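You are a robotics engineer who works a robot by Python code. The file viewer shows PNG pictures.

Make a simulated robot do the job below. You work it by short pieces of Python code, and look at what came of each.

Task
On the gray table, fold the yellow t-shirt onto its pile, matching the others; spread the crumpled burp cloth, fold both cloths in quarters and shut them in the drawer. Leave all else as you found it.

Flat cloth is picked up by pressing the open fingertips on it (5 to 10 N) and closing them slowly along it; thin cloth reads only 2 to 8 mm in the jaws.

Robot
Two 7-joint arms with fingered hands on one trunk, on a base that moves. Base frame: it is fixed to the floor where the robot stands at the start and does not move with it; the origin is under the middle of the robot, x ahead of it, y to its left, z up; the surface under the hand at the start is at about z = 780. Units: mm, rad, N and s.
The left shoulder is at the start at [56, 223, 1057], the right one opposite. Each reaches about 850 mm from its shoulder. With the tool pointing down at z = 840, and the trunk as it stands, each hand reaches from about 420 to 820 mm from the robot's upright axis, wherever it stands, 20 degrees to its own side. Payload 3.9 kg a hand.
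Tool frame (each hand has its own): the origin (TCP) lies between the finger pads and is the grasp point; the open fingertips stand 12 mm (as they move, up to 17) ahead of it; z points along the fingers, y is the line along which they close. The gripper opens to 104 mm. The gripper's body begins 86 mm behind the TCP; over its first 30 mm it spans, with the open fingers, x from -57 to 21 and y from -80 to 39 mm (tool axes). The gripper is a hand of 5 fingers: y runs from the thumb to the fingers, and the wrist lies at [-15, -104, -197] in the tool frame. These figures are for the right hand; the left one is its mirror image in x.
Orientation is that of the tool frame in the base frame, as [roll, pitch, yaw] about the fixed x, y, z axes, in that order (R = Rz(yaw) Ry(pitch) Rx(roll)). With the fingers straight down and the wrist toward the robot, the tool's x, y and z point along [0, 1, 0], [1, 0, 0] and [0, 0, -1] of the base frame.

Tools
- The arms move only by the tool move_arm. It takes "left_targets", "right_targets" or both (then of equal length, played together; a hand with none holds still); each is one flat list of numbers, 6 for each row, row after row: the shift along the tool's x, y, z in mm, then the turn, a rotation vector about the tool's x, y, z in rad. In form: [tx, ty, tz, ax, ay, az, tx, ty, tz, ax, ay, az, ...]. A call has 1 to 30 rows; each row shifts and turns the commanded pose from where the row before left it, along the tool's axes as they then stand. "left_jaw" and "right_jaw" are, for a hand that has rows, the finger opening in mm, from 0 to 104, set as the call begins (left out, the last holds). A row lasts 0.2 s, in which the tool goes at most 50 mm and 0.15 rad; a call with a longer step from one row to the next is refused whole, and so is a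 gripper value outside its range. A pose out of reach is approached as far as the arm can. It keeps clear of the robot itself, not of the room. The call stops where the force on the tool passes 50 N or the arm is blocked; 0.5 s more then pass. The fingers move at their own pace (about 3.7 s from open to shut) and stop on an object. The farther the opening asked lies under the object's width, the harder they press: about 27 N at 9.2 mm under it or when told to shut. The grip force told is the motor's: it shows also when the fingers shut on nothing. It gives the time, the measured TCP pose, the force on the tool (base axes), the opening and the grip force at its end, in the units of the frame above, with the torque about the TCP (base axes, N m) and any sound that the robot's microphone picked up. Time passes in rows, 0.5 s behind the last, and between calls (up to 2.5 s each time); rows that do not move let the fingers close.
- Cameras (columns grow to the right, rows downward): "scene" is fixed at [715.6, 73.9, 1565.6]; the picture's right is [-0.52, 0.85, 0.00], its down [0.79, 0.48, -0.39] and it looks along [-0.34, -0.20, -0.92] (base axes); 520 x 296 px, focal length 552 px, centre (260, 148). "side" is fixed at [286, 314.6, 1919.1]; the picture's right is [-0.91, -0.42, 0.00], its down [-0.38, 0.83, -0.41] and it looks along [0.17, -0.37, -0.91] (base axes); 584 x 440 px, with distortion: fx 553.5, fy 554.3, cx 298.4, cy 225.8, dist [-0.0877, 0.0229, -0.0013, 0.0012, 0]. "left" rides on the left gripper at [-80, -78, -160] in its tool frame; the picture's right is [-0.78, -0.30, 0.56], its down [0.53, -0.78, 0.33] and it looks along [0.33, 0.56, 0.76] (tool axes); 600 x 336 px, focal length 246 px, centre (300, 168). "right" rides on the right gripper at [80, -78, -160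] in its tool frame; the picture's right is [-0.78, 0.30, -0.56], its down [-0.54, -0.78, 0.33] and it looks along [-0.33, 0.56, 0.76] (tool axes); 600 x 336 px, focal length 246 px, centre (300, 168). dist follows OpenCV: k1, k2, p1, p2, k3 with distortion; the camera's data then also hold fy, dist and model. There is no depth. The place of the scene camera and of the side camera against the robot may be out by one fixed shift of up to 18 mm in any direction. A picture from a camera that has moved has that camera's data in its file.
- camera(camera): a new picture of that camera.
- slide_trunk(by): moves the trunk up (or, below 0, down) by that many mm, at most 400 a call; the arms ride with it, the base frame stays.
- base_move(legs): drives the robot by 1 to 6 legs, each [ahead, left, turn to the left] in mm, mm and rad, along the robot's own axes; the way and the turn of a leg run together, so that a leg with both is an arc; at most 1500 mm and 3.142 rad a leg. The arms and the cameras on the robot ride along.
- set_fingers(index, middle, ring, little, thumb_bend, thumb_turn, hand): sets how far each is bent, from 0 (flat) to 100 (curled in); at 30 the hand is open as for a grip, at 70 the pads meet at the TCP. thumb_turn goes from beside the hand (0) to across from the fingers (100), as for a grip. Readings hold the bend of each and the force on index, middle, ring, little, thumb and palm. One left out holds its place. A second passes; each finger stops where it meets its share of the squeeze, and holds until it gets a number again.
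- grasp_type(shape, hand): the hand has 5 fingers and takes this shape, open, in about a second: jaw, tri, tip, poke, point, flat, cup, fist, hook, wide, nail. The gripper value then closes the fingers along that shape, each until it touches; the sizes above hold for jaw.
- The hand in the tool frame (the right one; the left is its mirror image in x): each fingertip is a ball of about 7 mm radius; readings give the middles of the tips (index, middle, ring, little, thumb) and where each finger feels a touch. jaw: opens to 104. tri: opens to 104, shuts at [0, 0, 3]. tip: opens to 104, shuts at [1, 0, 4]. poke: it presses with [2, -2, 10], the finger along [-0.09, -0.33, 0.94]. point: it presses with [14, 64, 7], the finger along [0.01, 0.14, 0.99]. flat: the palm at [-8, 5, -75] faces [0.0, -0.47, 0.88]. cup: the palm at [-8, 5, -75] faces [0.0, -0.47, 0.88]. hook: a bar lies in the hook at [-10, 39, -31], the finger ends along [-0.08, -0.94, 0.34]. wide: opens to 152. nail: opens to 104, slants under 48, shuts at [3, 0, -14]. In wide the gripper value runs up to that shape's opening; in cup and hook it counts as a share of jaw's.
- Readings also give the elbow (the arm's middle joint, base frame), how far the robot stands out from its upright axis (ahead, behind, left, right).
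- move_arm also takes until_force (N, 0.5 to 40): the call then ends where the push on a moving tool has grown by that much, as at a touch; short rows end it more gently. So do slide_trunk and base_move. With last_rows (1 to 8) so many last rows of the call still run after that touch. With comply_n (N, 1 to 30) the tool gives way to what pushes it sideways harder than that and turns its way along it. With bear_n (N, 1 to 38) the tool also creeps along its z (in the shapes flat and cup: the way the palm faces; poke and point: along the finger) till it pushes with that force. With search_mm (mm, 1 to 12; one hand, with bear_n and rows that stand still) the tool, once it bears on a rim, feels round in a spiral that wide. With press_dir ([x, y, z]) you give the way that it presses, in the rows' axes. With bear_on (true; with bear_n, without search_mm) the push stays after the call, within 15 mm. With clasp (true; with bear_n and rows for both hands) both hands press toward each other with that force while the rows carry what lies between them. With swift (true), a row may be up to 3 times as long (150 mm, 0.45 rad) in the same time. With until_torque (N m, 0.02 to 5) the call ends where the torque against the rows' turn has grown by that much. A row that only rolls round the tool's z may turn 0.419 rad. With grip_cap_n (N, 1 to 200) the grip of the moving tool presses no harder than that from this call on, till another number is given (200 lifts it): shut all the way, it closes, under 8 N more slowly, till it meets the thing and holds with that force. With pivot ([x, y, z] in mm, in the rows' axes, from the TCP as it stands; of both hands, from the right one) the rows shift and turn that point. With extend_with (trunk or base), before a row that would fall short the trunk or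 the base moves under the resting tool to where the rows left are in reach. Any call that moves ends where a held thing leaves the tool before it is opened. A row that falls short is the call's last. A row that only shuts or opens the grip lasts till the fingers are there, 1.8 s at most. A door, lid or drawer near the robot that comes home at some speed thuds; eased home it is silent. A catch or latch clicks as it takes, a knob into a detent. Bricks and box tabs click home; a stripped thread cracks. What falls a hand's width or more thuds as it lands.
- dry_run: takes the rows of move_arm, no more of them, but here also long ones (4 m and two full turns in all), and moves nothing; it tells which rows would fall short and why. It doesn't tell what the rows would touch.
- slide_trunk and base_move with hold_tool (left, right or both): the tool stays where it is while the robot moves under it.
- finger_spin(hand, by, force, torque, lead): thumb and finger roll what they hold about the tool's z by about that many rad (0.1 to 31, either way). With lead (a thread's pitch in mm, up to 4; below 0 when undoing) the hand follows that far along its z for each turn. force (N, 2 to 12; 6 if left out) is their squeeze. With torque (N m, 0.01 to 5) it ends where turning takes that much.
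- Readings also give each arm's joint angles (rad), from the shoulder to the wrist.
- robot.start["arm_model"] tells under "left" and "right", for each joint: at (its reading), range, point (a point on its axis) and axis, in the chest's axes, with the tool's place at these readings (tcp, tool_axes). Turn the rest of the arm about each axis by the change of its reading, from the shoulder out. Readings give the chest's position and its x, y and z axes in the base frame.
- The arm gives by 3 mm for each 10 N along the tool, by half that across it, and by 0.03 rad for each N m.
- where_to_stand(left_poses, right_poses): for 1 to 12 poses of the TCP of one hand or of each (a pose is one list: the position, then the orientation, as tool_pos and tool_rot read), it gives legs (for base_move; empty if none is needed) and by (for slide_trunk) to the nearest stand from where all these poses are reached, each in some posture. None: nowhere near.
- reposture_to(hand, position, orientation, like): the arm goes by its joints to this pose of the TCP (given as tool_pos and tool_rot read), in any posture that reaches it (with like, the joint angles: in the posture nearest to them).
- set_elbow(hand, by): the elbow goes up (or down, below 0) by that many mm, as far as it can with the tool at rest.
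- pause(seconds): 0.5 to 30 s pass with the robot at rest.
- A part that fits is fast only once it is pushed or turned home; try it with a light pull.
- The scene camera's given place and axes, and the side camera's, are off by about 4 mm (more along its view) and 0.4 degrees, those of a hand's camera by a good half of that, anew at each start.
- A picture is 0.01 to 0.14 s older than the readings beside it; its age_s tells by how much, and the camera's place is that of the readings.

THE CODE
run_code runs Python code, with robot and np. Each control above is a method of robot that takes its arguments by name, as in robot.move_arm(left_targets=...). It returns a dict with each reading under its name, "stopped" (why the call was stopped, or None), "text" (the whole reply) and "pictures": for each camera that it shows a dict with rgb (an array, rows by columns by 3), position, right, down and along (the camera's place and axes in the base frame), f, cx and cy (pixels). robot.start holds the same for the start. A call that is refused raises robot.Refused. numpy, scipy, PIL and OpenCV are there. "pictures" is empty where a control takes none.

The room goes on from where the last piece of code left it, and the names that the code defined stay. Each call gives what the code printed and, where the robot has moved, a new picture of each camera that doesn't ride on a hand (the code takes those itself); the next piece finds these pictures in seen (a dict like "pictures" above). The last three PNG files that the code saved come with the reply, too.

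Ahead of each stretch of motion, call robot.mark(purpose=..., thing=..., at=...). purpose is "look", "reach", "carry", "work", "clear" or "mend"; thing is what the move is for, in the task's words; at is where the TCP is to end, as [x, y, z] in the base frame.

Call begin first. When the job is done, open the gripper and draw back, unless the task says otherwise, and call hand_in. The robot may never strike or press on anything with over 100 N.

Request:
begin()

```text
The code runs in /workdir/runs/start0.
time: 0.0
left_tool_pos: [569.8, 243.5, 983.0]
left_tool_rot: [-3.14, 0.0, 1.571]
left_ft_force: [0.0, 0.0, 0.0]
left_moment: [0.0, 0.0, 0.0]
left_grip_width: 103.7
left_finger_force: 0.1
left_shape: jaw
left_bend: [30.0, 30.0, 30.0, 30.0, 30.0, 97.0]
left_finger forces: [0.1, 0.0, 0.0, 0.0, 0.0, 0.1]
left_fingertips: [[-5.1, 58.1, 2.8], [11.1, 59.0, 3.9], [27.6, 60.7, 0.3], [42.4, 56.6, -19.3], [0.1, -59.8, 1.7]]
left_joint angles: [1.489, 0.784, -0.817, 1.782, 1.005, -1.719, 0.721]
left_elbow: [294.0, 444.0, 1012.0]
right_tool_pos: [553.9, -207.8, 968.7]
right_tool_rot: [-3.142, 0.002, 1.569]
right_ft_force: [0.0, 0.0, 0.0]
right_moment: [0.0, 0.0, 0.0]
right_grip_width: 103.7
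right_finger_force: 0.0
right_shape: jaw
right_bend: [30.0, 30.0, 30.0, 30.0, 30.0, 97.0]
right_finger forces: [0.0, 0.0, 0.1, 0.0, 0.0, 0.0]
right_fingertips: [[5.7, 58.3, 2.6], [-10.3, 58.9, 4.4], [-28.4, 59.0, -0.6], [-42.7, 57.0, -19.2], [0.2, -58.9, 1.7]]
right_joint angles: [1.508, 0.764, -0.906, 1.871, -2.14, 1.717, -2.286]
right_elbow: [299.0, -439.0, 1014.0]
trunk travel left (down, up): [-180.0, 211.0]
robot x, y, heading: [1.6, 3.3, -0.003]
stands out: [650.0, 420.0, 520.0, 520.0]
chest position: [18.5, 0.1, 1062.2]
chest axes: [[0.9869, 0.0, -0.1611], [0.0, 1.0, -0.0001], [0.1611, 0.0001, 0.9869]]
at 0 s; pictures: scene, side
```

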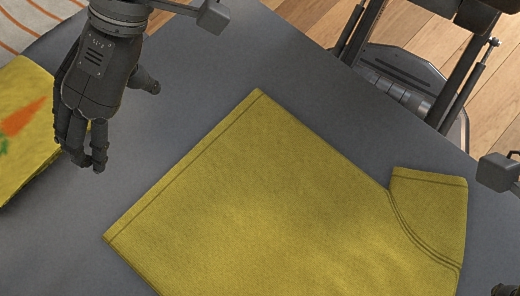

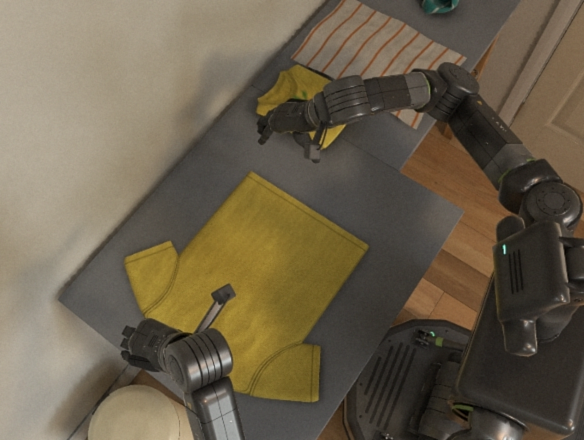

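```python
import numpy as np, cv2, json
from PIL import Image
print(robot.start.keys())
for k,v in robot.start.items():
    if k not in('pictures','text'): print(k,v)
for k,v in robot.start['pictures'].items():
    print(k,{a:b for a,b in v.items() if a!='rgb'})
def save(p,name,s=2):
    im=Image.fromarray(p['rgb']); im=im.resize((int(im.width*s),int(im.height*s)),Image.LANCZOS); im.save(name)
rl=robot.camera(camera='left'); rr=robot.camera(camera='right')
print(rl['text'])
save(rl['pictures']['left'],'l.png'); save(rr['pictures']['right'],'r.png'); save(robot.start['pictures']['side'],'s.png')
print({a:b for a,b in rl['pictures']['left'].items() if a!='rgb'})
```

```text
dict_keys(['stopped', 'text', 'time', 'left_tool_pos', 'left_tool_rot', 'left_ft_force', 'left_moment', 'left_grip_width', 'left_finger_force', 'left_shape', 'left_bend', 'left_finger forces', 'left_fingertips', 'left_joint angles', 'left_elbow', 'right_tool_pos', 'right_tool_rot', 'right_ft_force', 'right_moment', 'right_grip_width', 'right_finger_force', 'right_shape', 'right_bend', 'right_finger forces', 'right_fingertips', 'right_joint angles', 'right_elbow', 'trunk travel left (down, up)', 'robot x, y, heading', 'stands out', 'chest position', 'chest axes', 'pictures', 'arm_model'])
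stopped None
time 0.0
left_tool_pos [569.8, 243.5, 983.0]
left_tool_rot [-3.14, 0.0, 1.571]
left_ft_force [0.0, 0.0, 0.0]
left_moment [0.0, 0.0, 0.0]
left_grip_width 103.7
left_finger_force 0.1
left_shape jaw
left_bend [30.0, 30.0, 30.0, 30.0, 30.0, 97.0]
left_finger forces [0.1, 0.0, 0.0, 0.0, 0.0, 0.1]
left_fingertips [[-5.1, 58.1, 2.8], [11.1, 59.0, 3.9], [27.6, 60.7, 0.3], [42.4, 56.6, -19.3], [0.1, -59.8, 1.7]]
left_joint angles [1.489, 0.784, -0.817, 1.782, 1.005, -1.719, 0.721]
left_elbow [294.0, 444.0, 1012.0]
right_tool_pos [553.9, -207.8, 968.7]
right_tool_rot [-3.142, 0.002, 1.569]
right_ft_force [0.0, 0.0, 0.0]
right_moment [0.0, 0.0, 0.0]
right_grip_width 103.7
right_finger_force 0.0
right_shape jaw
right_bend [30.0, 30.0, 30.0, 30.0, 30.0, 97.0]
right_finger forces [0.0, 0.0, 0.1, 0.0, 0.0, 0.0]
right_fingertips [[5.7, 58.3, 2.6], [-10.3, 58.9, 4.4], [-28.4, 59.0, -0.6], [-42.7, 57.0, -19.2], [0.2, -58.9, 1.7]]
right_joint angles [1.508, 0.764, -0.906, 1.871, -2.14, 1.717, -2.286]
right_elbow [299.0, -439.0, 1014.0]
trunk travel left (down, up) [-180.0, 211.0]
robot x, y, heading [1.6, 3.3, -0.003]
stands out [650.0, 420.0, 520.0, 520.0]
chest position [18.5, 0.1, 1062.2]
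chest axes [[0.9869, 0.0, -0.1611], [0.0, 1.0, -0.0001], [0.1611, 0.0001, 0.9869]]
arm_model {'left': {'at': [1.48894, 0.78418, -0.81647, 1.78181, 1.00496, -1.71828, 0.72117], 'range': [[-1.15192, 2.96706], [-0.40143, 2.56563], [-2.56563, 2.56563], [0.03491, 2.51327], [-2.86234, 2.86234], [-2.00713, 2.00713], [-3.00197, 3.00197]], 'point': [[37.5, 153.4, 0.4], [37.5, 222.9, 0.4], [106.8, 292.3, -5.1], [280.0, 444.0, -5.2], [335.6, 392.5, 58.3], [419.3, 258.3, 189.7], [459.0, 258.3, 151.8]], 'axis': [[0.0, -1.0, -0.0001], [0.0794, -0.0001, 0.9968], [-0.7057, -0.7063, 0.0561], [0.4243, -0.4848, -0.7648], [-0.407, 0.6524, -0.6393], [-0.4553, -0.7516, -0.4772], [-0.7234, -0.0001, 0.6904]], 'slides': [False, False, False, False, False, False, False], 'tcp': [554.3, 243.3, 12.1], 'tool_axes': [[-0.0007, 1.0, -0.0006], [0.9867, 0.0008, 0.1623], [0.1623, -0.0005, -0.9867]]}, 'right': {'at': [1.50831, 0.76463, -0.9053, 1.87064, -2.13995, 1.7181, -2.28621], 'range': [[-1.15192, 2.96706], [-0.40143, 2.56563], [-2.56563, 2.56563], [0.03491, 2.51327], [-2.86234, 2.86234], [-2.00713, 2.00713], [-3.00197, 3.00197]], 'point': [[37.5, -153.7, 0.3], [37.5, -223.2, 0.3], [108.3, -291.2, -4.0], [285.0, -438.6, -2.3], [335.3, -376.2, 55.5], [405.7, -222.7, 172.8], [445.5, -222.8, 134.9]], 'axis': [[0.0, -1.0, -0.0001], [-0.0602, 0.0001, -0.9982], [0.7203, -0.6923, -0.0435], [-0.3793, -0.4456, 0.8109], [0.3421, 0.7468, 0.5704], [-0.5198, 0.656, -0.5472], [0.7241, -0.0015, -0.6897]], 'slides': [False, False, False, False, False, False, False], 'tcp': [540.9, -208.0, -4.7], 'tool_axes': [[0.0012, 1.0, -0.0009], [0.9866, -0.001, 0.1633], [0.1633, -0.0011, -0.9866]]}}
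scene {'position': array([ 715.6,   73.9, 1565.6]), 'right': array([-0.5189,  0.8548,  0.    ]), 'down': array([ 0.7856,  0.4769, -0.3941]), 'along': array([-0.3369, -0.2045, -0.9191]), 'f': 552.3, 'cx': 260.0, 'cy': 148.0, 'age_s': 0.034}
right {'position': array([ 476.3, -127.6, 1128.8]), 'right': array([ 0.2958, -0.7759,  0.5572]), 'down': array([-0.7779, -0.5342, -0.3309]), 'along': array([ 0.5545, -0.3355, -0.7616]), 'f': 246.5, 'cx': 300.0, 'cy': 168.0, 'age_s': 0.052}
left {'position': array([ 491.5,  162.6, 1142.2]), 'right': array([-0.2969, -0.7764, -0.5559]), 'down': array([-0.7778,  0.5343, -0.3308]), 'along': array([ 0.5538,  0.3342, -0.7626]), 'f': 246.5, 'cx': 300.0, 'cy': 168.0, 'age_s': 0.038}
side {'position': array([ 286. ,  314.6, 1919.1]), 'right': array([-0.9096, -0.4155,  0.    ]), 'down': array([-0.379 ,  0.8297, -0.4098]), 'along': array([ 0.1703, -0.3727, -0.9122]), 'f': 553.5, 'cx': 298.4, 'cy': 225.8, 'fy': 554.3, 'dist': array([-0.0877,  0.0229, -0.0013,  0.0012,  0.    ]), 'model': 'radial', 'age_s': 0.039}
taken
{'position': array([ 491.5,  162.6, 1142.2]), 'right': array([-0.2969, -0.7764, -0.5559]), 'down': array([-0.7778,  0.5343, -0.3308]), 'along': array([ 0.5538,  0.3342, -0.7626]), 'f': 246.5, 'cx': 300.0, 'cy': 168.0, 'age_s': 0.038}
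at 0 s; pictures: l.png, r.png, s.png
```

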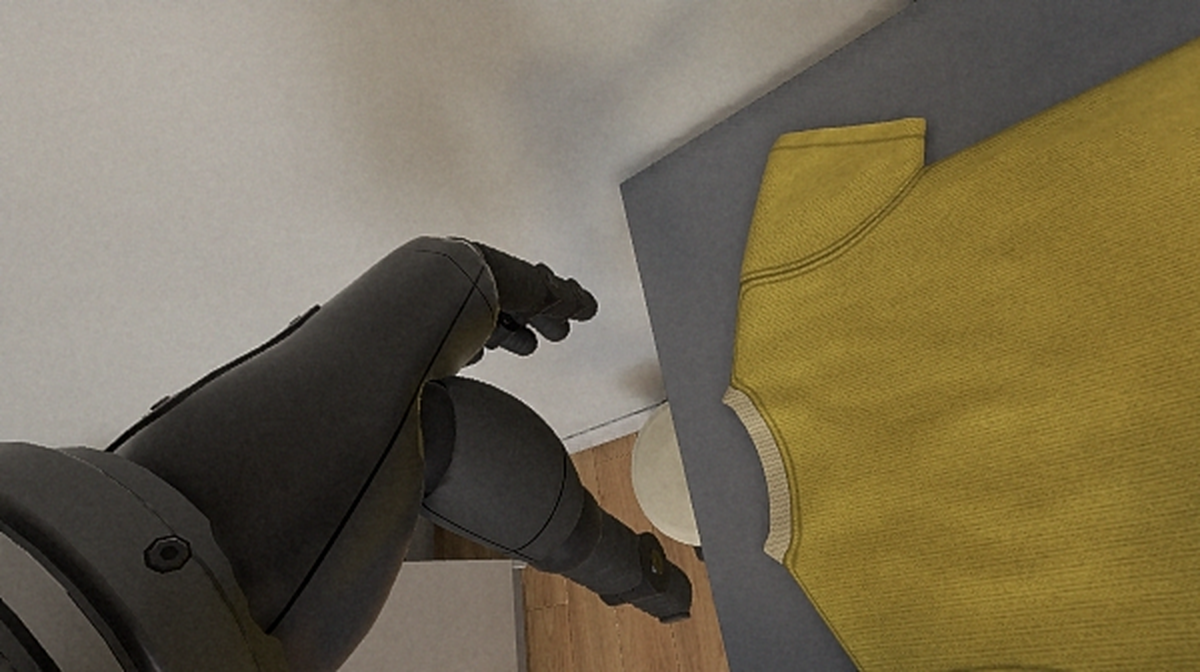

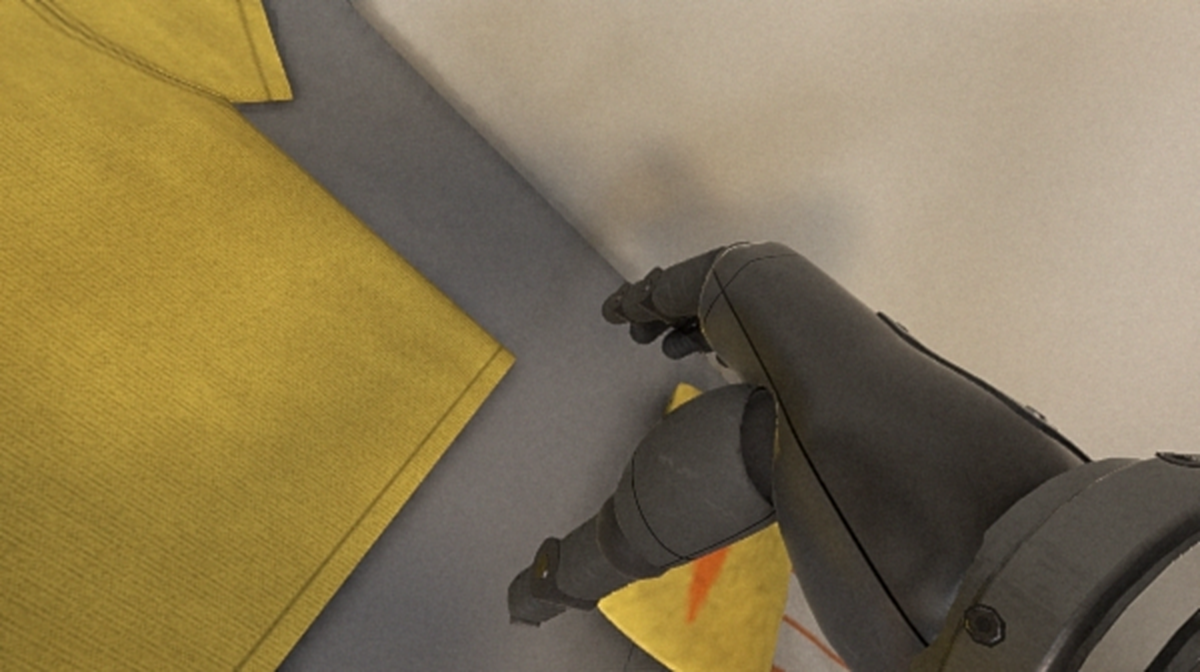

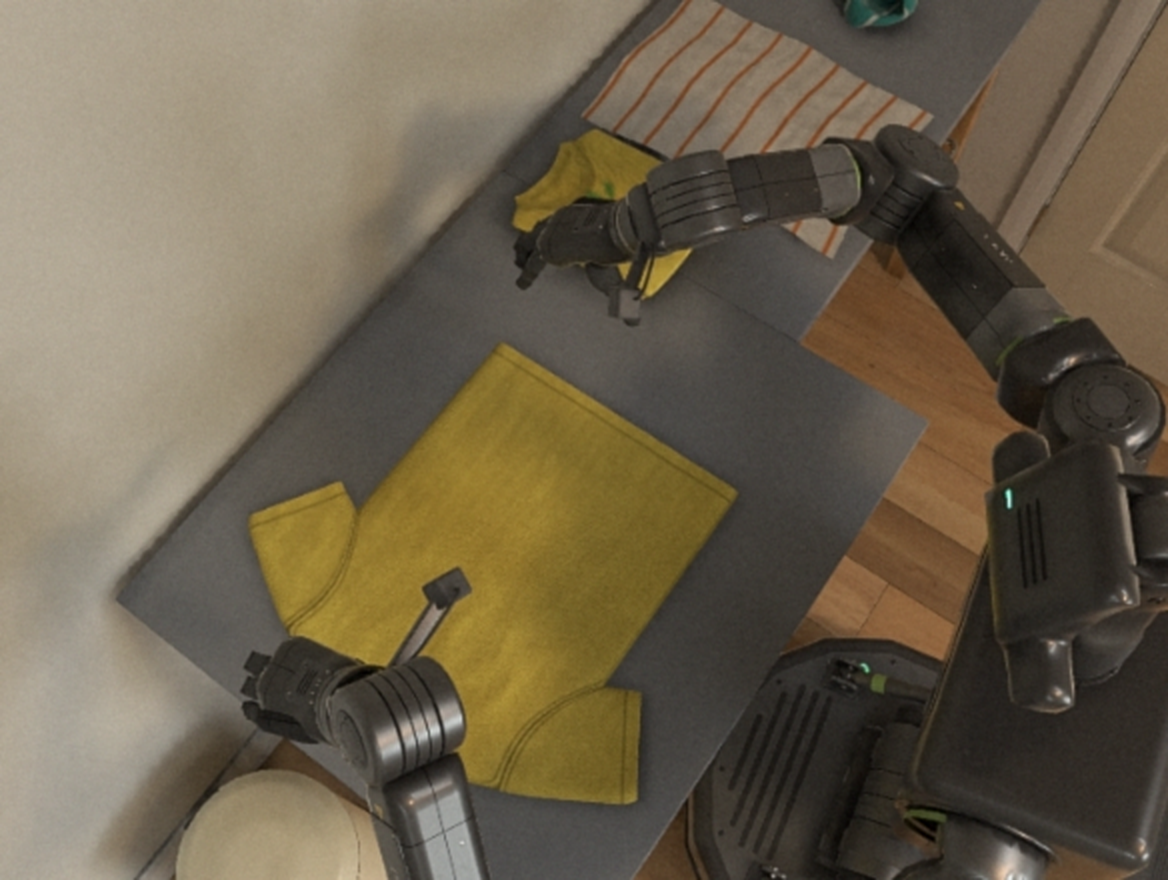

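```python
from scipy.spatial.transform import Rotation as Rot
def proj(p,P):
    P=np.asarray(P,float); d=P-p['position']
    x=d@p['right']; y=d@p['down']; z=d@p['along']
    z=np.where(z>1,z,np.nan)
    x=x/z;y=y/z
    if 'dist' in p and p['dist'] is not None:
        k1,k2,p1,p2,k3=p['dist']; r2=x*x+y*y
        rad=1+k1*r2+k2*r2*r2+k3*r2**3
        x,y=x*rad+2*p1*x*y+p2*(r2+2*x*x), y*rad+p1*(r2+2*y*y)+2*p2*x*y
    return np.stack([p['f']*x+p['cx'],p.get('fy',p['f'])*y+p['cy']],-1)
def ray(p,u,v):
    if 'dist' in p and p['dist'] is not None:
        K=np.array([[p['f'],0,p['cx']],[0,p.get('fy',p['f']),p['cy']],[0,0,1]])
        x,y=cv2.undistortPoints(np.array([[[u,v]]],float),K,np.array(p['dist'])).ravel()
    else: x=(u-p['cx'])/p['f']; y=(v-p['cy'])/p['f']
    d=x*p['right']+y*p['down']+p['along']; return d/np.linalg.norm(d)
def bp(p,u,v,z=780):
    d=ray(p,u,v); t=(z-p['position'][2])/d[2]; return p['position']+t*d
def ortho(p,x0,x1,y0,y1,z=780,s=1.0,grid=50,name=None):
    # picture: up=+x, left=+y
    H=int((x1-x0)*s);W=int((y1-y0)*s)
    X=x1-(np.arange(H)+.5)/s; Y=y1-(np.arange(W)+.5)/s
    XX,YY=np.meshgrid(X,Y,indexing='ij')
    uv=proj(p,np.stack([XX,YY,np.full_like(XX,z)],-1))
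    uv=np.nan_to_num(uv,nan=-1e3).astype(np.float32)-0.5
    im=cv2.remap(p['rgb'],uv[...,0],uv[...,1],cv2.INTER_CUBIC)
    im=np.ascontiguousarray(im)
    if grid:
        ov=im.copy()
        for x in range(int(np.ceil(x0/grid)*grid),int(x1),grid):
            r=int((x1-x)*s); cv2.line(ov,(0,r),(W,r),(0,255,255),1)
        for y in range(int(np.ceil(y0/grid)*grid),int(y1),grid):
            c=int((y1-y)*s); cv2.line(ov,(c,0),(c,H),(0,255,255),1)
        im=cv2.addWeighted(ov,.25,im,.75,0)
        for x in range(int(np.ceil(x0/grid)*grid),int(x1),grid):
            r=int((x1-x)*s); cv2.putText(im,str(x),(2,r-2),0,.4,(255,255,255),1)
        for y in range(int(np.ceil(y0/grid)*grid),int(y1),grid):
            c=int((y1-y)*s); cv2.putText(im,str(y),(c+2,12),0,.4,(255,255,255),1)
    if name: Image.fromarray(im).save(name)
    return im
P0=robot.start['pictures']
ortho(P0['side'],100,900,-1100,450,s=0.9,grid=100,name='a.png')
ortho(P0['scene'],100,900,-600,450,s=1.2,name='b.png')
a=ortho(P0['left'],150,900,-400,450,s=0.9);b=ortho(P0['right'],150,900,-600,250,s=0.9)
Image.fromarray(np.hstack([a,b])).save('c.png')
```

```text
at 0 s; pictures: a.png, b.png, c.png
```

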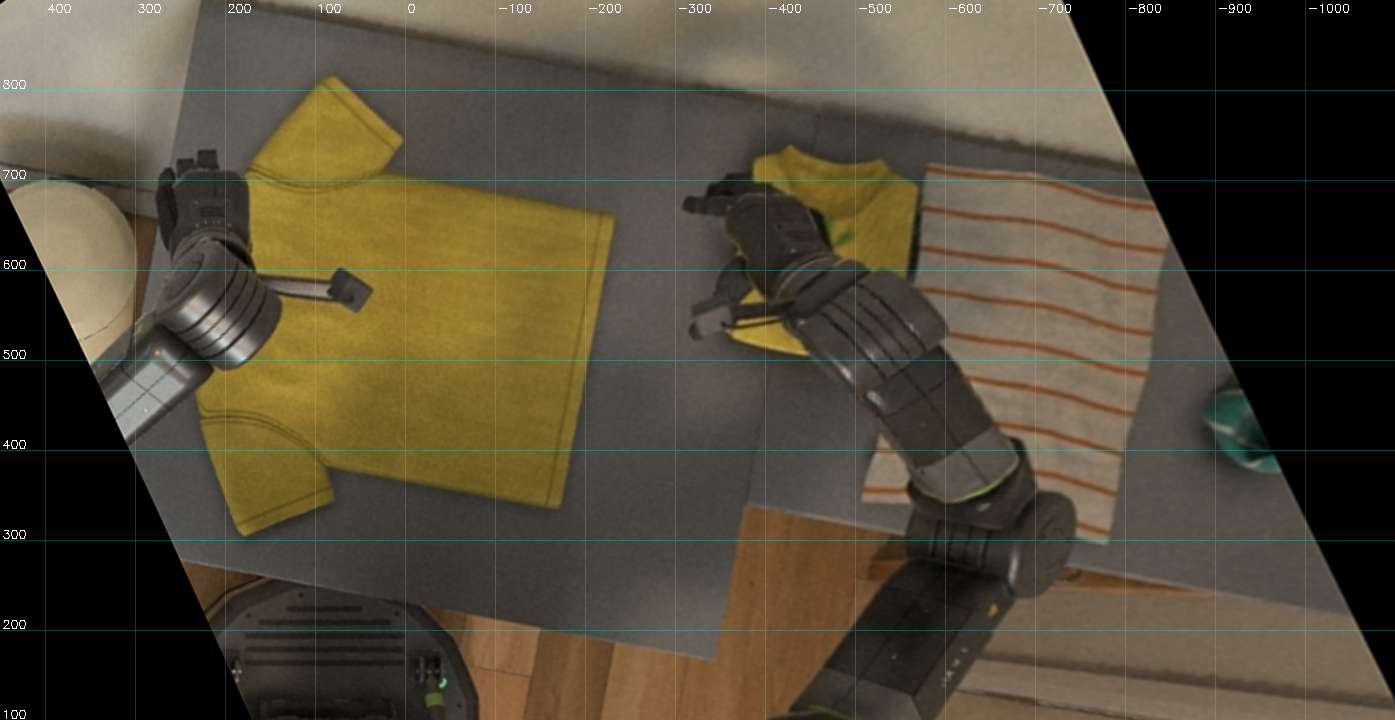

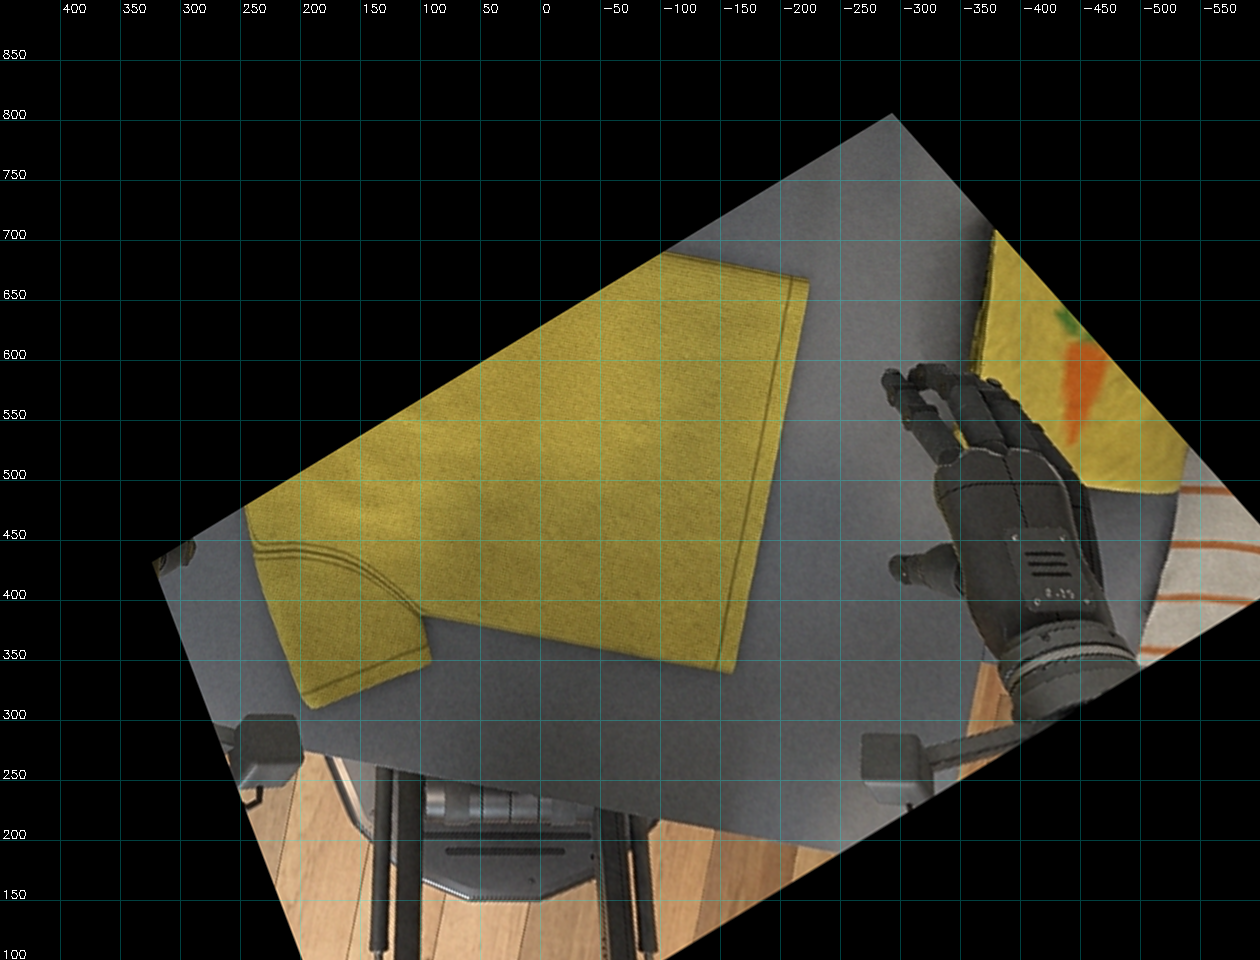

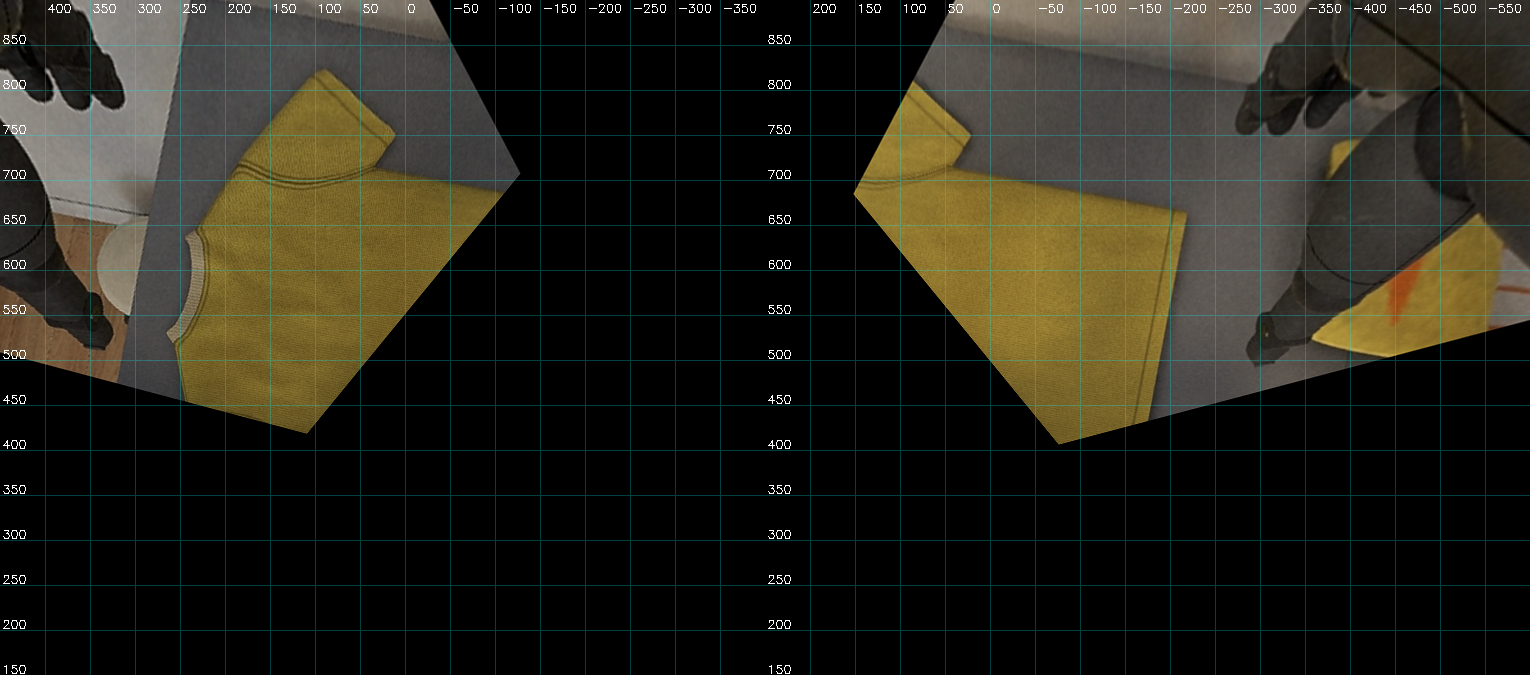

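```python
def crop(p,u0,v0,u1,v1,s,name=None):
    im=Image.fromarray(p['rgb'][v0:v1,u0:u1]).resize((int((u1-u0)*s),int((v1-v0)*s)),Image.BICUBIC)
    if name: im.save(name)
    return np.array(im)
def avg(cam,n=6):
    ps=[robot.camera(camera=cam)['pictures'][cam] for i in range(n)]
    p=dict(ps[-1]); p['rgb']=np.mean([q['rgb'].astype(float) for q in ps],0).round().astype(np.uint8); return p
S0=avg('side');C0=avg('scene');R0=avg('right');L0=avg('left')
crop(S0,230,0,584,200,4,'a.png'); crop(C0,0,0,200,240,4,'b.png'); crop(R0,260,160,460,336,5,'c.png')
```

```text
at 0 s; pictures: a.png, b.png, c.png
```

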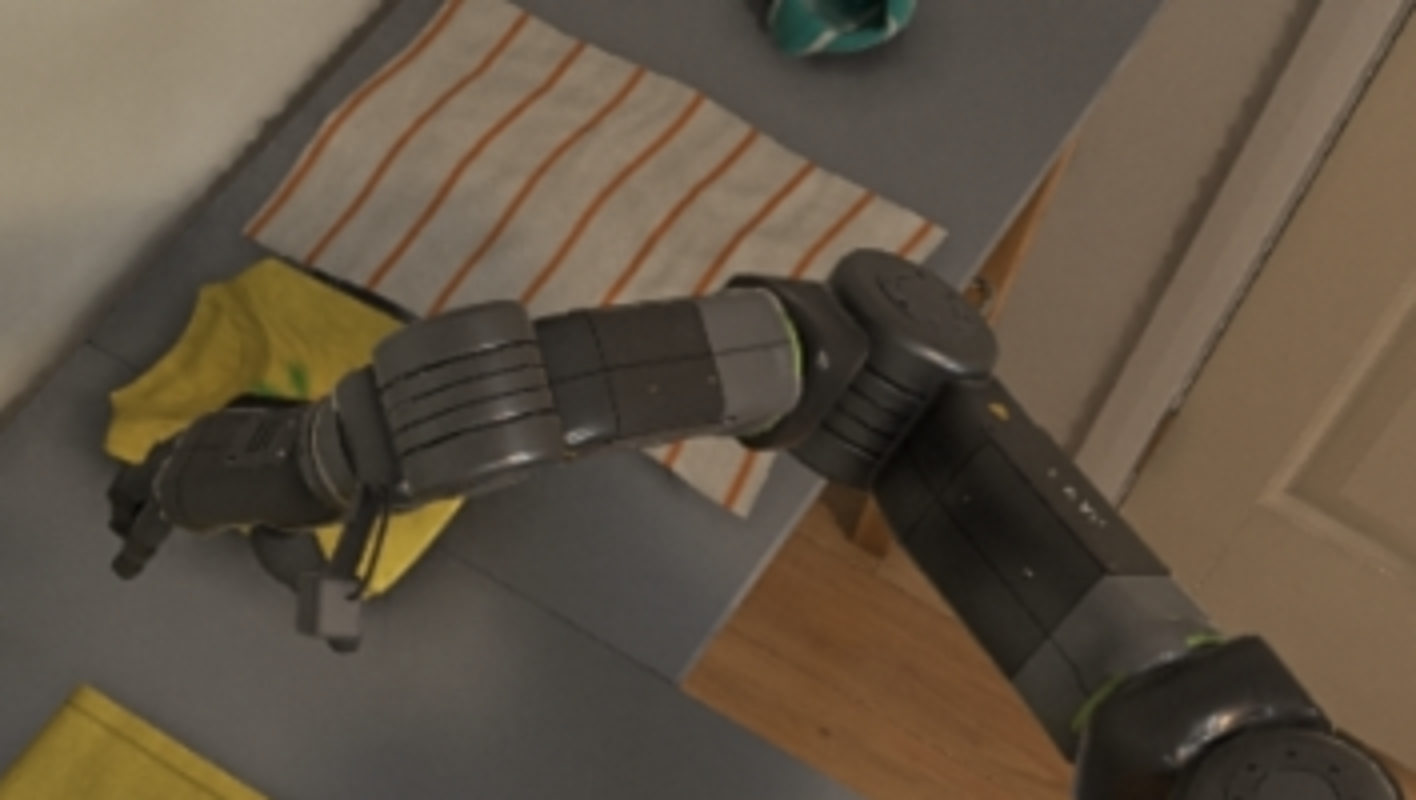

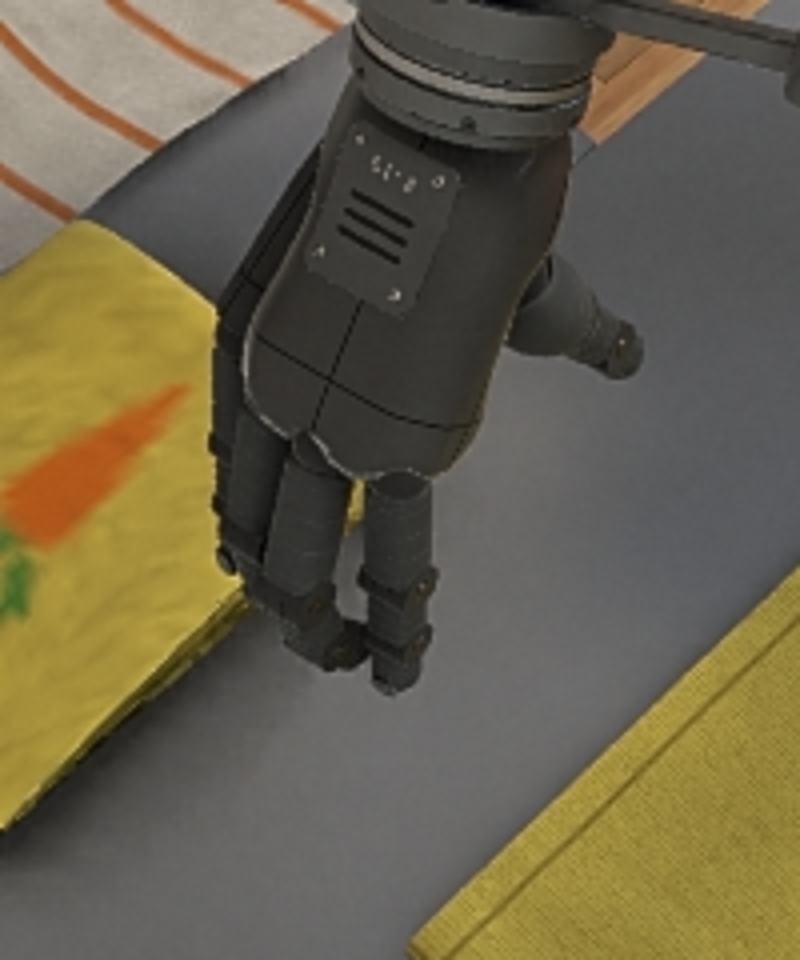

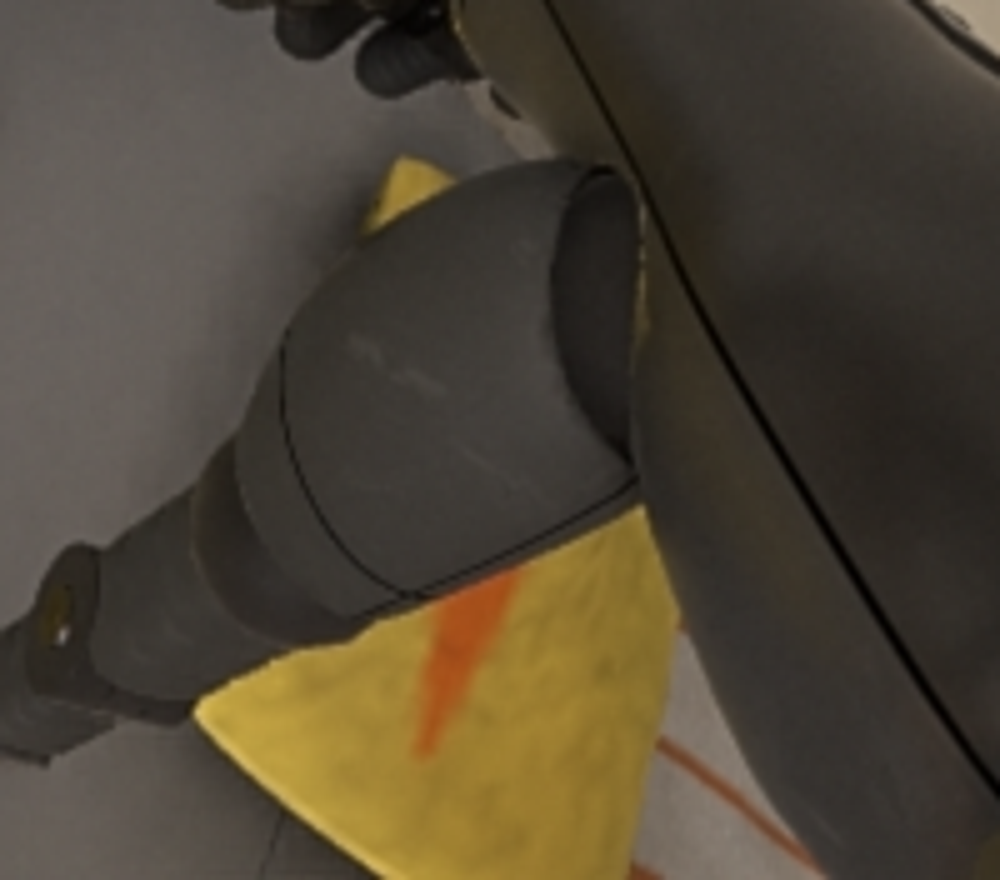

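```python
def tri(obs):
    A=np.zeros((3,3));b=np.zeros(3)
    for p,u,v in obs:
        d=ray(p,u,v);M=np.eye(3)-np.outer(d,d);A+=M;b+=M@p['position']
    X=np.linalg.solve(A,b)
    return X.round(1),[np.round(proj(p,X)-[u,v],1).tolist() for p,u,v in obs]
def ymask(im):
    h=cv2.cvtColor(im,cv2.COLOR_RGB2HSV); return ((h[...,0]>18)&(h[...,0]<34)&(h[...,1]>140)&(h[...,2]>70)).astype(np.uint8)
def corners(p,x0=200,x1=900,y0=-300,y1=350,z=782,eps=4):
    im=ortho(p,x0,x1,y0,y1,z=z,s=2,grid=0); m=cv2.morphologyEx(ymask(im),cv2.MORPH_CLOSE,np.ones((7,7),np.uint8))
    c=max(cv2.findContours(m,cv2.RETR_EXTERNAL,cv2.CHAIN_APPROX_NONE)[0],key=cv2.contourArea)
    a=cv2.approxPolyDP(c,eps*2,True)[:,0]
    return [(round(x1-(r+.5)/2),round(y1-(c+.5)/2)) for c,r in a]
for n,p in (('side',S0),('scene',C0),('L',L0),('R',R0)): print(n,corners(p))
print('hem far',tri([(S0,250.5,171.5),(C0,102,237),(R0,257.5,179.5)]))
print('pile near-left',tri([(S0,323,149.3),(R0,299,302.4)]))
print('pile far-left',tri([(S0,256.8,112.5),(R0,340,191.4)]))
for uv in [(500,125),(535,145),(584,170),(480,120),(445,140),(584,195)]:
    print(uv,bp(S0,*uv,z=0).round())
print('round',tri([(S0,135,386),(L0,330,203)]))
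crop(S0,400,60,584,260,5,'a.png')
```

```text
side [(811, 87), (710, 175), (675, 170), (616, 173), (597, 167), (591, 88), (601, 66), (578, 38), (571, 37), (554, 49), (552, 61), (567, 100), (564, 110), (572, 136), (554, 136), (515, 156), (487, 191), (490, 213), (465, 230), (412, 220), (317, 187), (308, 176), (343, 83), (382, 84), (337, -167), (659, -228), (708, 20), (716, 23), (740, 7), (748, 8), (812, 78)]
scene [(665, -222), (690, -102), (480, 244), (408, 228), (322, 197), (314, 183), (347, 96), (354, 92), (390, 97), (343, -157)]
L [(818, 89), (806, 109), (736, 169), (646, 230), (609, 222), (574, 225), (531, 243), (520, 256), (454, 243), (419, 110), (683, -108), (711, 34), (751, 15)]
R [(807, 85), (683, 150), (407, -77), (433, -175), (663, -216), (711, 37), (717, 40), (743, 22), (755, 26)]
hem far (array([ 662.7, -223.9,  781.3]), [[-2.6, 1.9], [1.1, -2.3], [3.2, 1.7]])
pile near-left (array([ 520.7, -338.6,  811.7]), [[0.2, 0.7], [1.1, -0.5]])
pile far-left (array([ 704.6, -354.7,  825.9]), [[-1.3, 1.8], [2.6, 1.6]])
(500, 125) [   67. -1242.     0.]
(535, 145) [  -94. -1208.     0.]
(584, 170) [ -310. -1178.     0.]
(480, 120) [  152. -1230.     0.]
(445, 140) [  256. -1071.     0.]
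(584, 195) [ -335. -1063.    -0.]
round (array([670.4, 307.9, 742.8]), [[-2.0, -2.3], [0.6, 3.5]])
at 0 s; pictures: a.png
```

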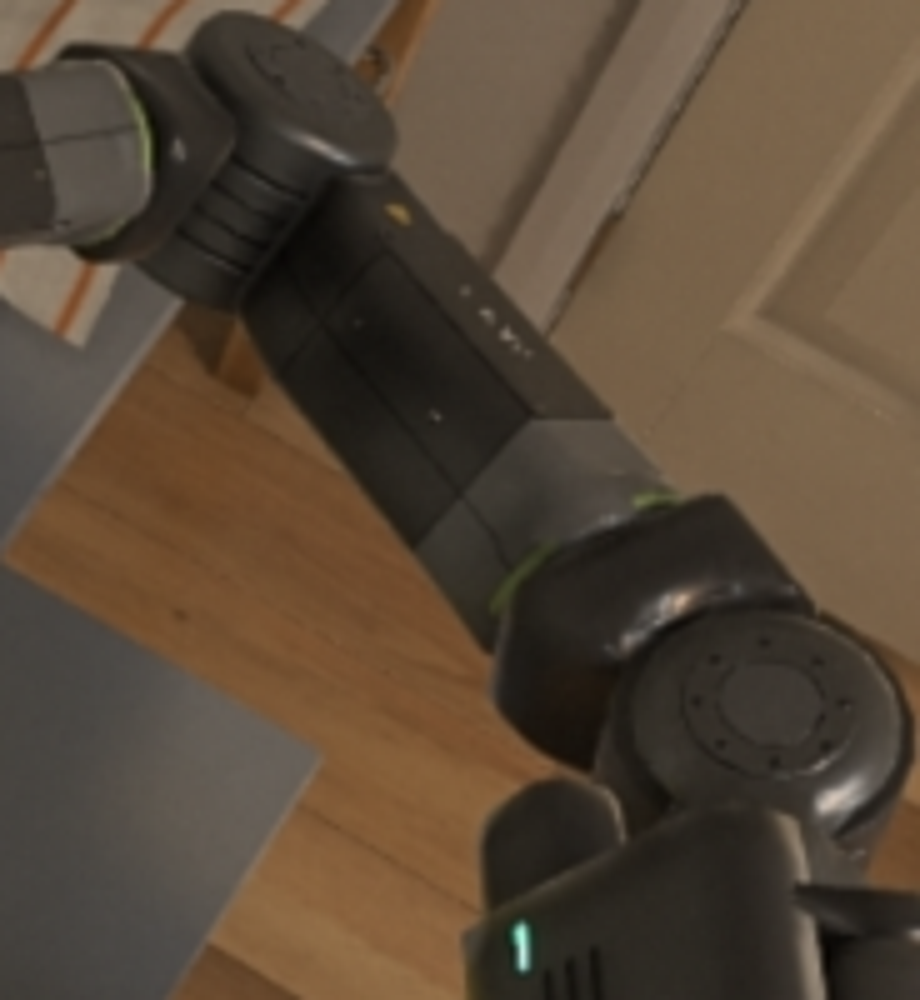

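```python
S0c=dict(S0); S0c['position']=S0['position']+np.array([4,9,0])
ims=[ortho(p,430,780,-600,-280,z=817,s=1.6) for p in (S0c,C0,R0)]
Image.fromarray(np.hstack(ims)).save('a.png')
```

```text
at 0 s; pictures: a.png
```

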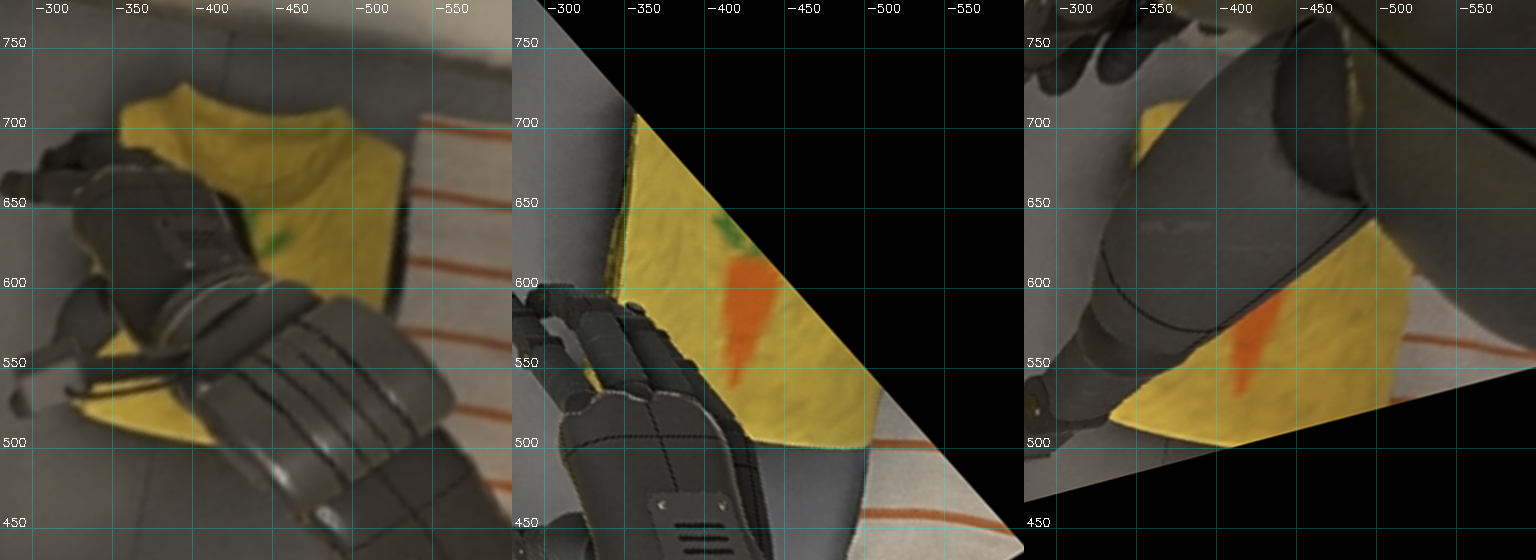

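```python
TH=np.radians(-10.5)
eA=np.array([np.cos(TH),np.sin(TH),0]); eL=np.array([-np.sin(TH),np.cos(TH),0]); eZ=np.array([0,0,1.])
O=np.array([502.5,-189,0])
def sh(w,h,z): return O+w*eA+h*eL+z*eZ
def T(A,L,z): return A*eA+L*eL+z*eZ
def toT(P): P=np.asarray(P,float); return np.array([P@eA,P@eL,P[2]])
def toS(P): return toT(np.asarray(P,float)-O)
Rdown=np.array([[0,1,0],[1,0,0],[0,0,-1.]]).T
def ori(yaw=0,pitch=0,roll=0):
    # yaw (deg) about vertical from table axis A; pitch>0: fingers point toward tool +y (away); roll>0: fingers point toward tool +x (left)
    return Rot.from_euler('z',TH+np.radians(yaw)).as_matrix()@Rdown@Rot.from_euler('x',-np.radians(pitch)).as_matrix()@Rot.from_euler('y',np.radians(roll)).as_matrix()
def rpy(R): return Rot.from_matrix(R).as_euler('xyz').tolist()
def pose6(p,R): return list(map(float,p))+rpy(R)
st=dict(robot.start)
def upd(r):
    global st
    for k,v in r.items():
        if k not in('pictures',): st[k]=v
    return r
def cur(h): return np.array(st[h+'_tool_pos'],float),Rot.from_euler('xyz',st[h+'_tool_rot']).as_matrix()
def rows_from(p0,R0,poses):
    out=[]
    for p,R in poses:
        out+=list(R0.T@(p-p0))+list(Rot.from_matrix(R0.T@R).as_rotvec()); p0,R0=p,R
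    return [float(x) for x in out]
def slerp(R0,R1,t): return R0@Rot.from_rotvec(t*Rot.from_matrix(R0.T@R1).as_rotvec()).as_matrix()
def ang(R0,R1): return np.linalg.norm(Rot.from_matrix(R0.T@R1).as_rotvec())
def dry(left=None,right=None):
    kw={}
    if left: kw['left_targets']=rows_from(*cur('left'),left)
    if right: kw['right_targets']=rows_from(*cur('right'),right)
    r=robot.dry_run(**kw); print(r['text']); return r
print(ori(0,20)[:,2],ori(0,0,20)[:,2])
dry(left=[(sh(222,325,830),ori()),(sh(222,325,792),ori()),(sh(85,325,900),ori()),(sh(-40,325,800),ori())],
    right=[(sh(140,18,830),ori()),(sh(140,18,792),ori()),(sh(85,18,840),ori()),(sh(45,18,800),ori())])
dry(left=[(sh(-222,325,830),ori()),(sh(-222,325,792),ori()),(sh(-85,325,900),ori()),(sh(40,325,800),ori())],
    right=[(sh(-140,18,830),ori()),(sh(-140,18,792),ori()),(sh(-85,18,840),ori()),(sh(-45,18,800),ori())])
r=robot.where_to_stand(left_poses=[pose6(sh(222,325,792),ori()),pose6(sh(-40,325,800),ori())],right_poses=[pose6(sh(140,18,792),ori()),pose6(sh(45,18,800),ori())]);print(r['text'])
r=robot.where_to_stand(left_poses=[pose6(sh(-222,325,792),ori()),pose6(sh(40,325,800),ori())],right_poses=[pose6(sh(-140,18,792),ori()),pose6(sh(-45,18,800),ori())]);print(r['text'])
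```

```text
[ 0.33629298 -0.06232822 -0.93969262] [ 0.06232822  0.33629298 -0.93969262]
left hand would fall short: row 2 (row 2: the arm is stretched; short by 10.0 mm and 0.0 rad; another posture of the arm reaches the last pose; with extend_with the robot looks for a place from which the rows are in reach)
left fingertips at the last pose, as now bent (base frame): [[578.0, 121.0, 798.0], [582.0, 138.0, 797.0], [586.0, 154.0, 801.0], [586.0, 170.0, 820.0], [464.0, 148.0, 799.0]]
right fingertips at the last pose, as now bent (base frame): [[607.0, -184.0, 798.0], [605.0, -201.0, 797.0], [602.0, -218.0, 801.0], [597.0, -232.0, 820.0], [491.0, -169.0, 799.0]]
left hand would fall short: row 1, 2, 3 (row 1: joint 4 at its end (1 is at the shoulder); short by 60.0 mm and 0.035 rad; another posture of the arm reaches the last pose; with extend_with the robot looks for a place from which the rows are in reach)
right hand would fall short: row 1, 2 (row 1: joint 4 at its end (1 is at the shoulder); short by 19.0 mm and 0.017 rad; another posture of the arm reaches the last pose; with extend_with the robot looks for a place from which the rows are in reach)
left fingertips at the last pose, as now bent (base frame): [[656.0, 107.0, 798.0], [660.0, 123.0, 797.0], [664.0, 140.0, 801.0], [664.0, 155.0, 820.0], [542.0, 134.0, 799.0]]
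right fingertips at the last pose, as now bent (base frame): [[519.0, -168.0, 798.0], [517.0, -185.0, 797.0], [514.0, -201.0, 801.0], [509.0, -216.0, 820.0], [403.0, -152.0, 799.0]]
legs: [[75.0, 0.0, 0.0], [0.0, 0.0, -0.262]]
by: 0.0
legs: []
by: 100.0
at 0 s; pictures: scene, side
```

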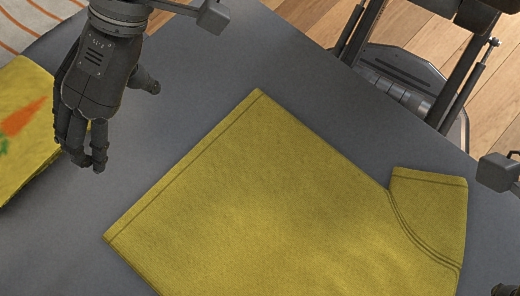

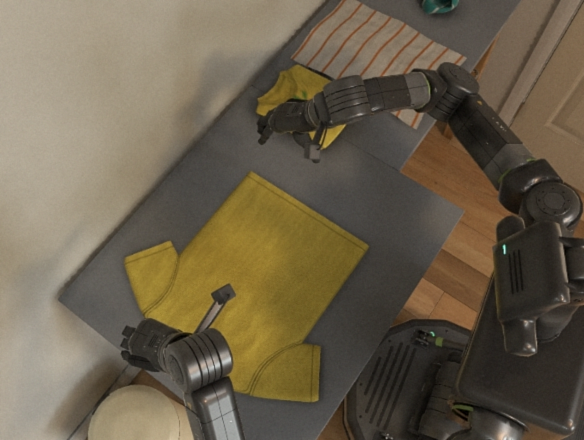

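```python
def emu(poses,A,L,hd,dz=0):
    # targets as they'd be if the base stood at table coords (A,L), heading hd (deg from table axis)
    b=st['robot x, y, heading']; Rb=Rot.from_euler('z',b[2]).as_matrix(); pb=np.array([b[0],b[1],0])
    Rn=Rot.from_euler('z',TH+np.radians(hd)).as_matrix(); pn=T(A,L,dz)
    return [(pb+Rb@Rn.T@(p-pn),Rb@Rn.T@R) for p,R in poses]
def dry2(left,right,*b):
    kw={}
    if left: kw['left_targets']=rows_from(*cur('left'),emu(left,*b) if b else left)
    if right: kw['right_targets']=rows_from(*cur('right'),emu(right,*b) if b else right)
    r=robot.dry_run(**kw); print(b,'\n'.join(l for l in r['text'].split('\n') if 'fingertips' not in l)); return r
farL=[(sh(222,325,830),ori()),(sh(222,325,790),ori()),(sh(85,325,900),ori()),(sh(-40,325,800),ori(0,25))]
farR=[(sh(140,18,830),ori()),(sh(140,18,790),ori()),(sh(85,18,840),ori()),(sh(45,18,800),ori(0,25))]
nL=[(sh(-222,325,830),ori()),(sh(-222,325,790),ori()),(sh(-85,325,900),ori()),(sh(40,325,800),ori(0,-20))]
nR=[(sh(-140,18,830),ori()),(sh(-140,18,790),ori()),(sh(-85,18,840),ori()),(sh(-45,18,800),ori(0,-20))]
cL=[(sh(58,415,830),ori(-90)),(sh(58,415,792),ori(-90)),(sh(58,220,970),ori(-90)),(sh(58,25,805),ori(-90))]
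cR=[(sh(-58,415,830),ori(90)),(sh(-58,415,792),ori(90)),(sh(-58,220,970),ori(90)),(sh(-58,25,805),ori(90))]
for b in [(25,80,0),(10,80,0)]: r=dry2(farL,farR,*b)
for b in [(-60,80,0),(-100,80,0),(25,80,0,120)]: r=dry2(nL,nR,*b)
for b in [(-60,80,0),(-100,80,0),(25,80,0)]: r=dry2(cL,cR,*b)
print(r.keys())
```

```text
(25, 80, 0) right hand would fall short: row 4 (row 4: joint 5 at its end (1 is at the shoulder); short by 11.0 mm and 0.087 rad; another posture of the arm reaches the last pose; with extend_with the robot looks for a place from which the rows are in reach)
(10, 80, 0) right hand would fall short: row 4 (row 4: joint 5 at its end (1 is at the shoulder); short by 11.0 mm and 0.087 rad; another posture of the arm reaches the last pose; with extend_with the robot looks for a place from which the rows are in reach)
(-60, 80, 0) left hand would fall short: row 1, 2 (row 1: joint 4 at its end (1 is at the shoulder); short by 29.0 mm and 0.0 rad; another posture of the arm reaches the last pose; with extend_with the robot looks for a place from which the rows are in reach)
(-100, 80, 0) every row is in reach
(25, 80, 0, 120) left hand would fall short: row 1, 2, 3 (row 1: joint 4 at its end (1 is at the shoulder); short by 147.0 mm and 0.0 rad; another posture of the arm reaches the last pose; with extend_with the robot looks for a place from which the rows are in reach)
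(-60, 80, 0) left hand would fall short: row 4 (row 4: the arm is stretched; short by 117.0 mm and 0.0 rad; the last pose is in reach with the trunk moved by -100.0 mm; with extend_with the robot looks for a place from which the rows are in reach)
right hand would fall short: row 1, 2, 3, 4 (row 1: joint 7 at its end (1 is at the shoulder); short by 137.0 mm and 0.471 rad; another posture of the arm reaches the last pose; with extend_with the robot looks for a place from which the rows are in reach)
(-100, 80, 0) left hand would fall short: row 1, 2, 3, 4 (row 1: the arm is stretched; short by 20.0 mm and 0.157 rad; no clear posture reaches the last pose from here; it does with the base 71.0 mm ahead and -71.0 to the left and the trunk moved by -150.0; with extend_with the robot looks for a place from which the rows are in reach)
right hand would fall short: row 1, 2, 3, 4 (row 1: joint 7 at its end (1 is at the shoulder); short by 161.0 mm and 0.541 rad; another posture of the arm reaches the last pose; with extend_with the robot looks for a place from which the rows are in reach)
(25, 80, 0) left hand would fall short: row 4 (row 4: the arm would meet the other arm; short by 75.0 mm and 0.0 rad; another posture of the arm reaches the last pose; with extend_with the robot looks for a place from which the rows are in reach)
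right hand would fall short: row 1, 2, 3, 4 (row 1: joint 7 at its end (1 is at the shoulder); short by 79.0 mm and 0.262 rad; another posture of the arm reaches the last pose; with extend_with the robot looks for a place from which the rows are in reach)
dict_keys(['stopped', 'text', 'left hand would fall short', 'right hand would fall short', 'left fingertips at the last pose, as now bent (base frame)', 'right fingertips at the last pose, as now bent (base frame)', 'pictures'])
at 0 s; pictures: scene, side
```

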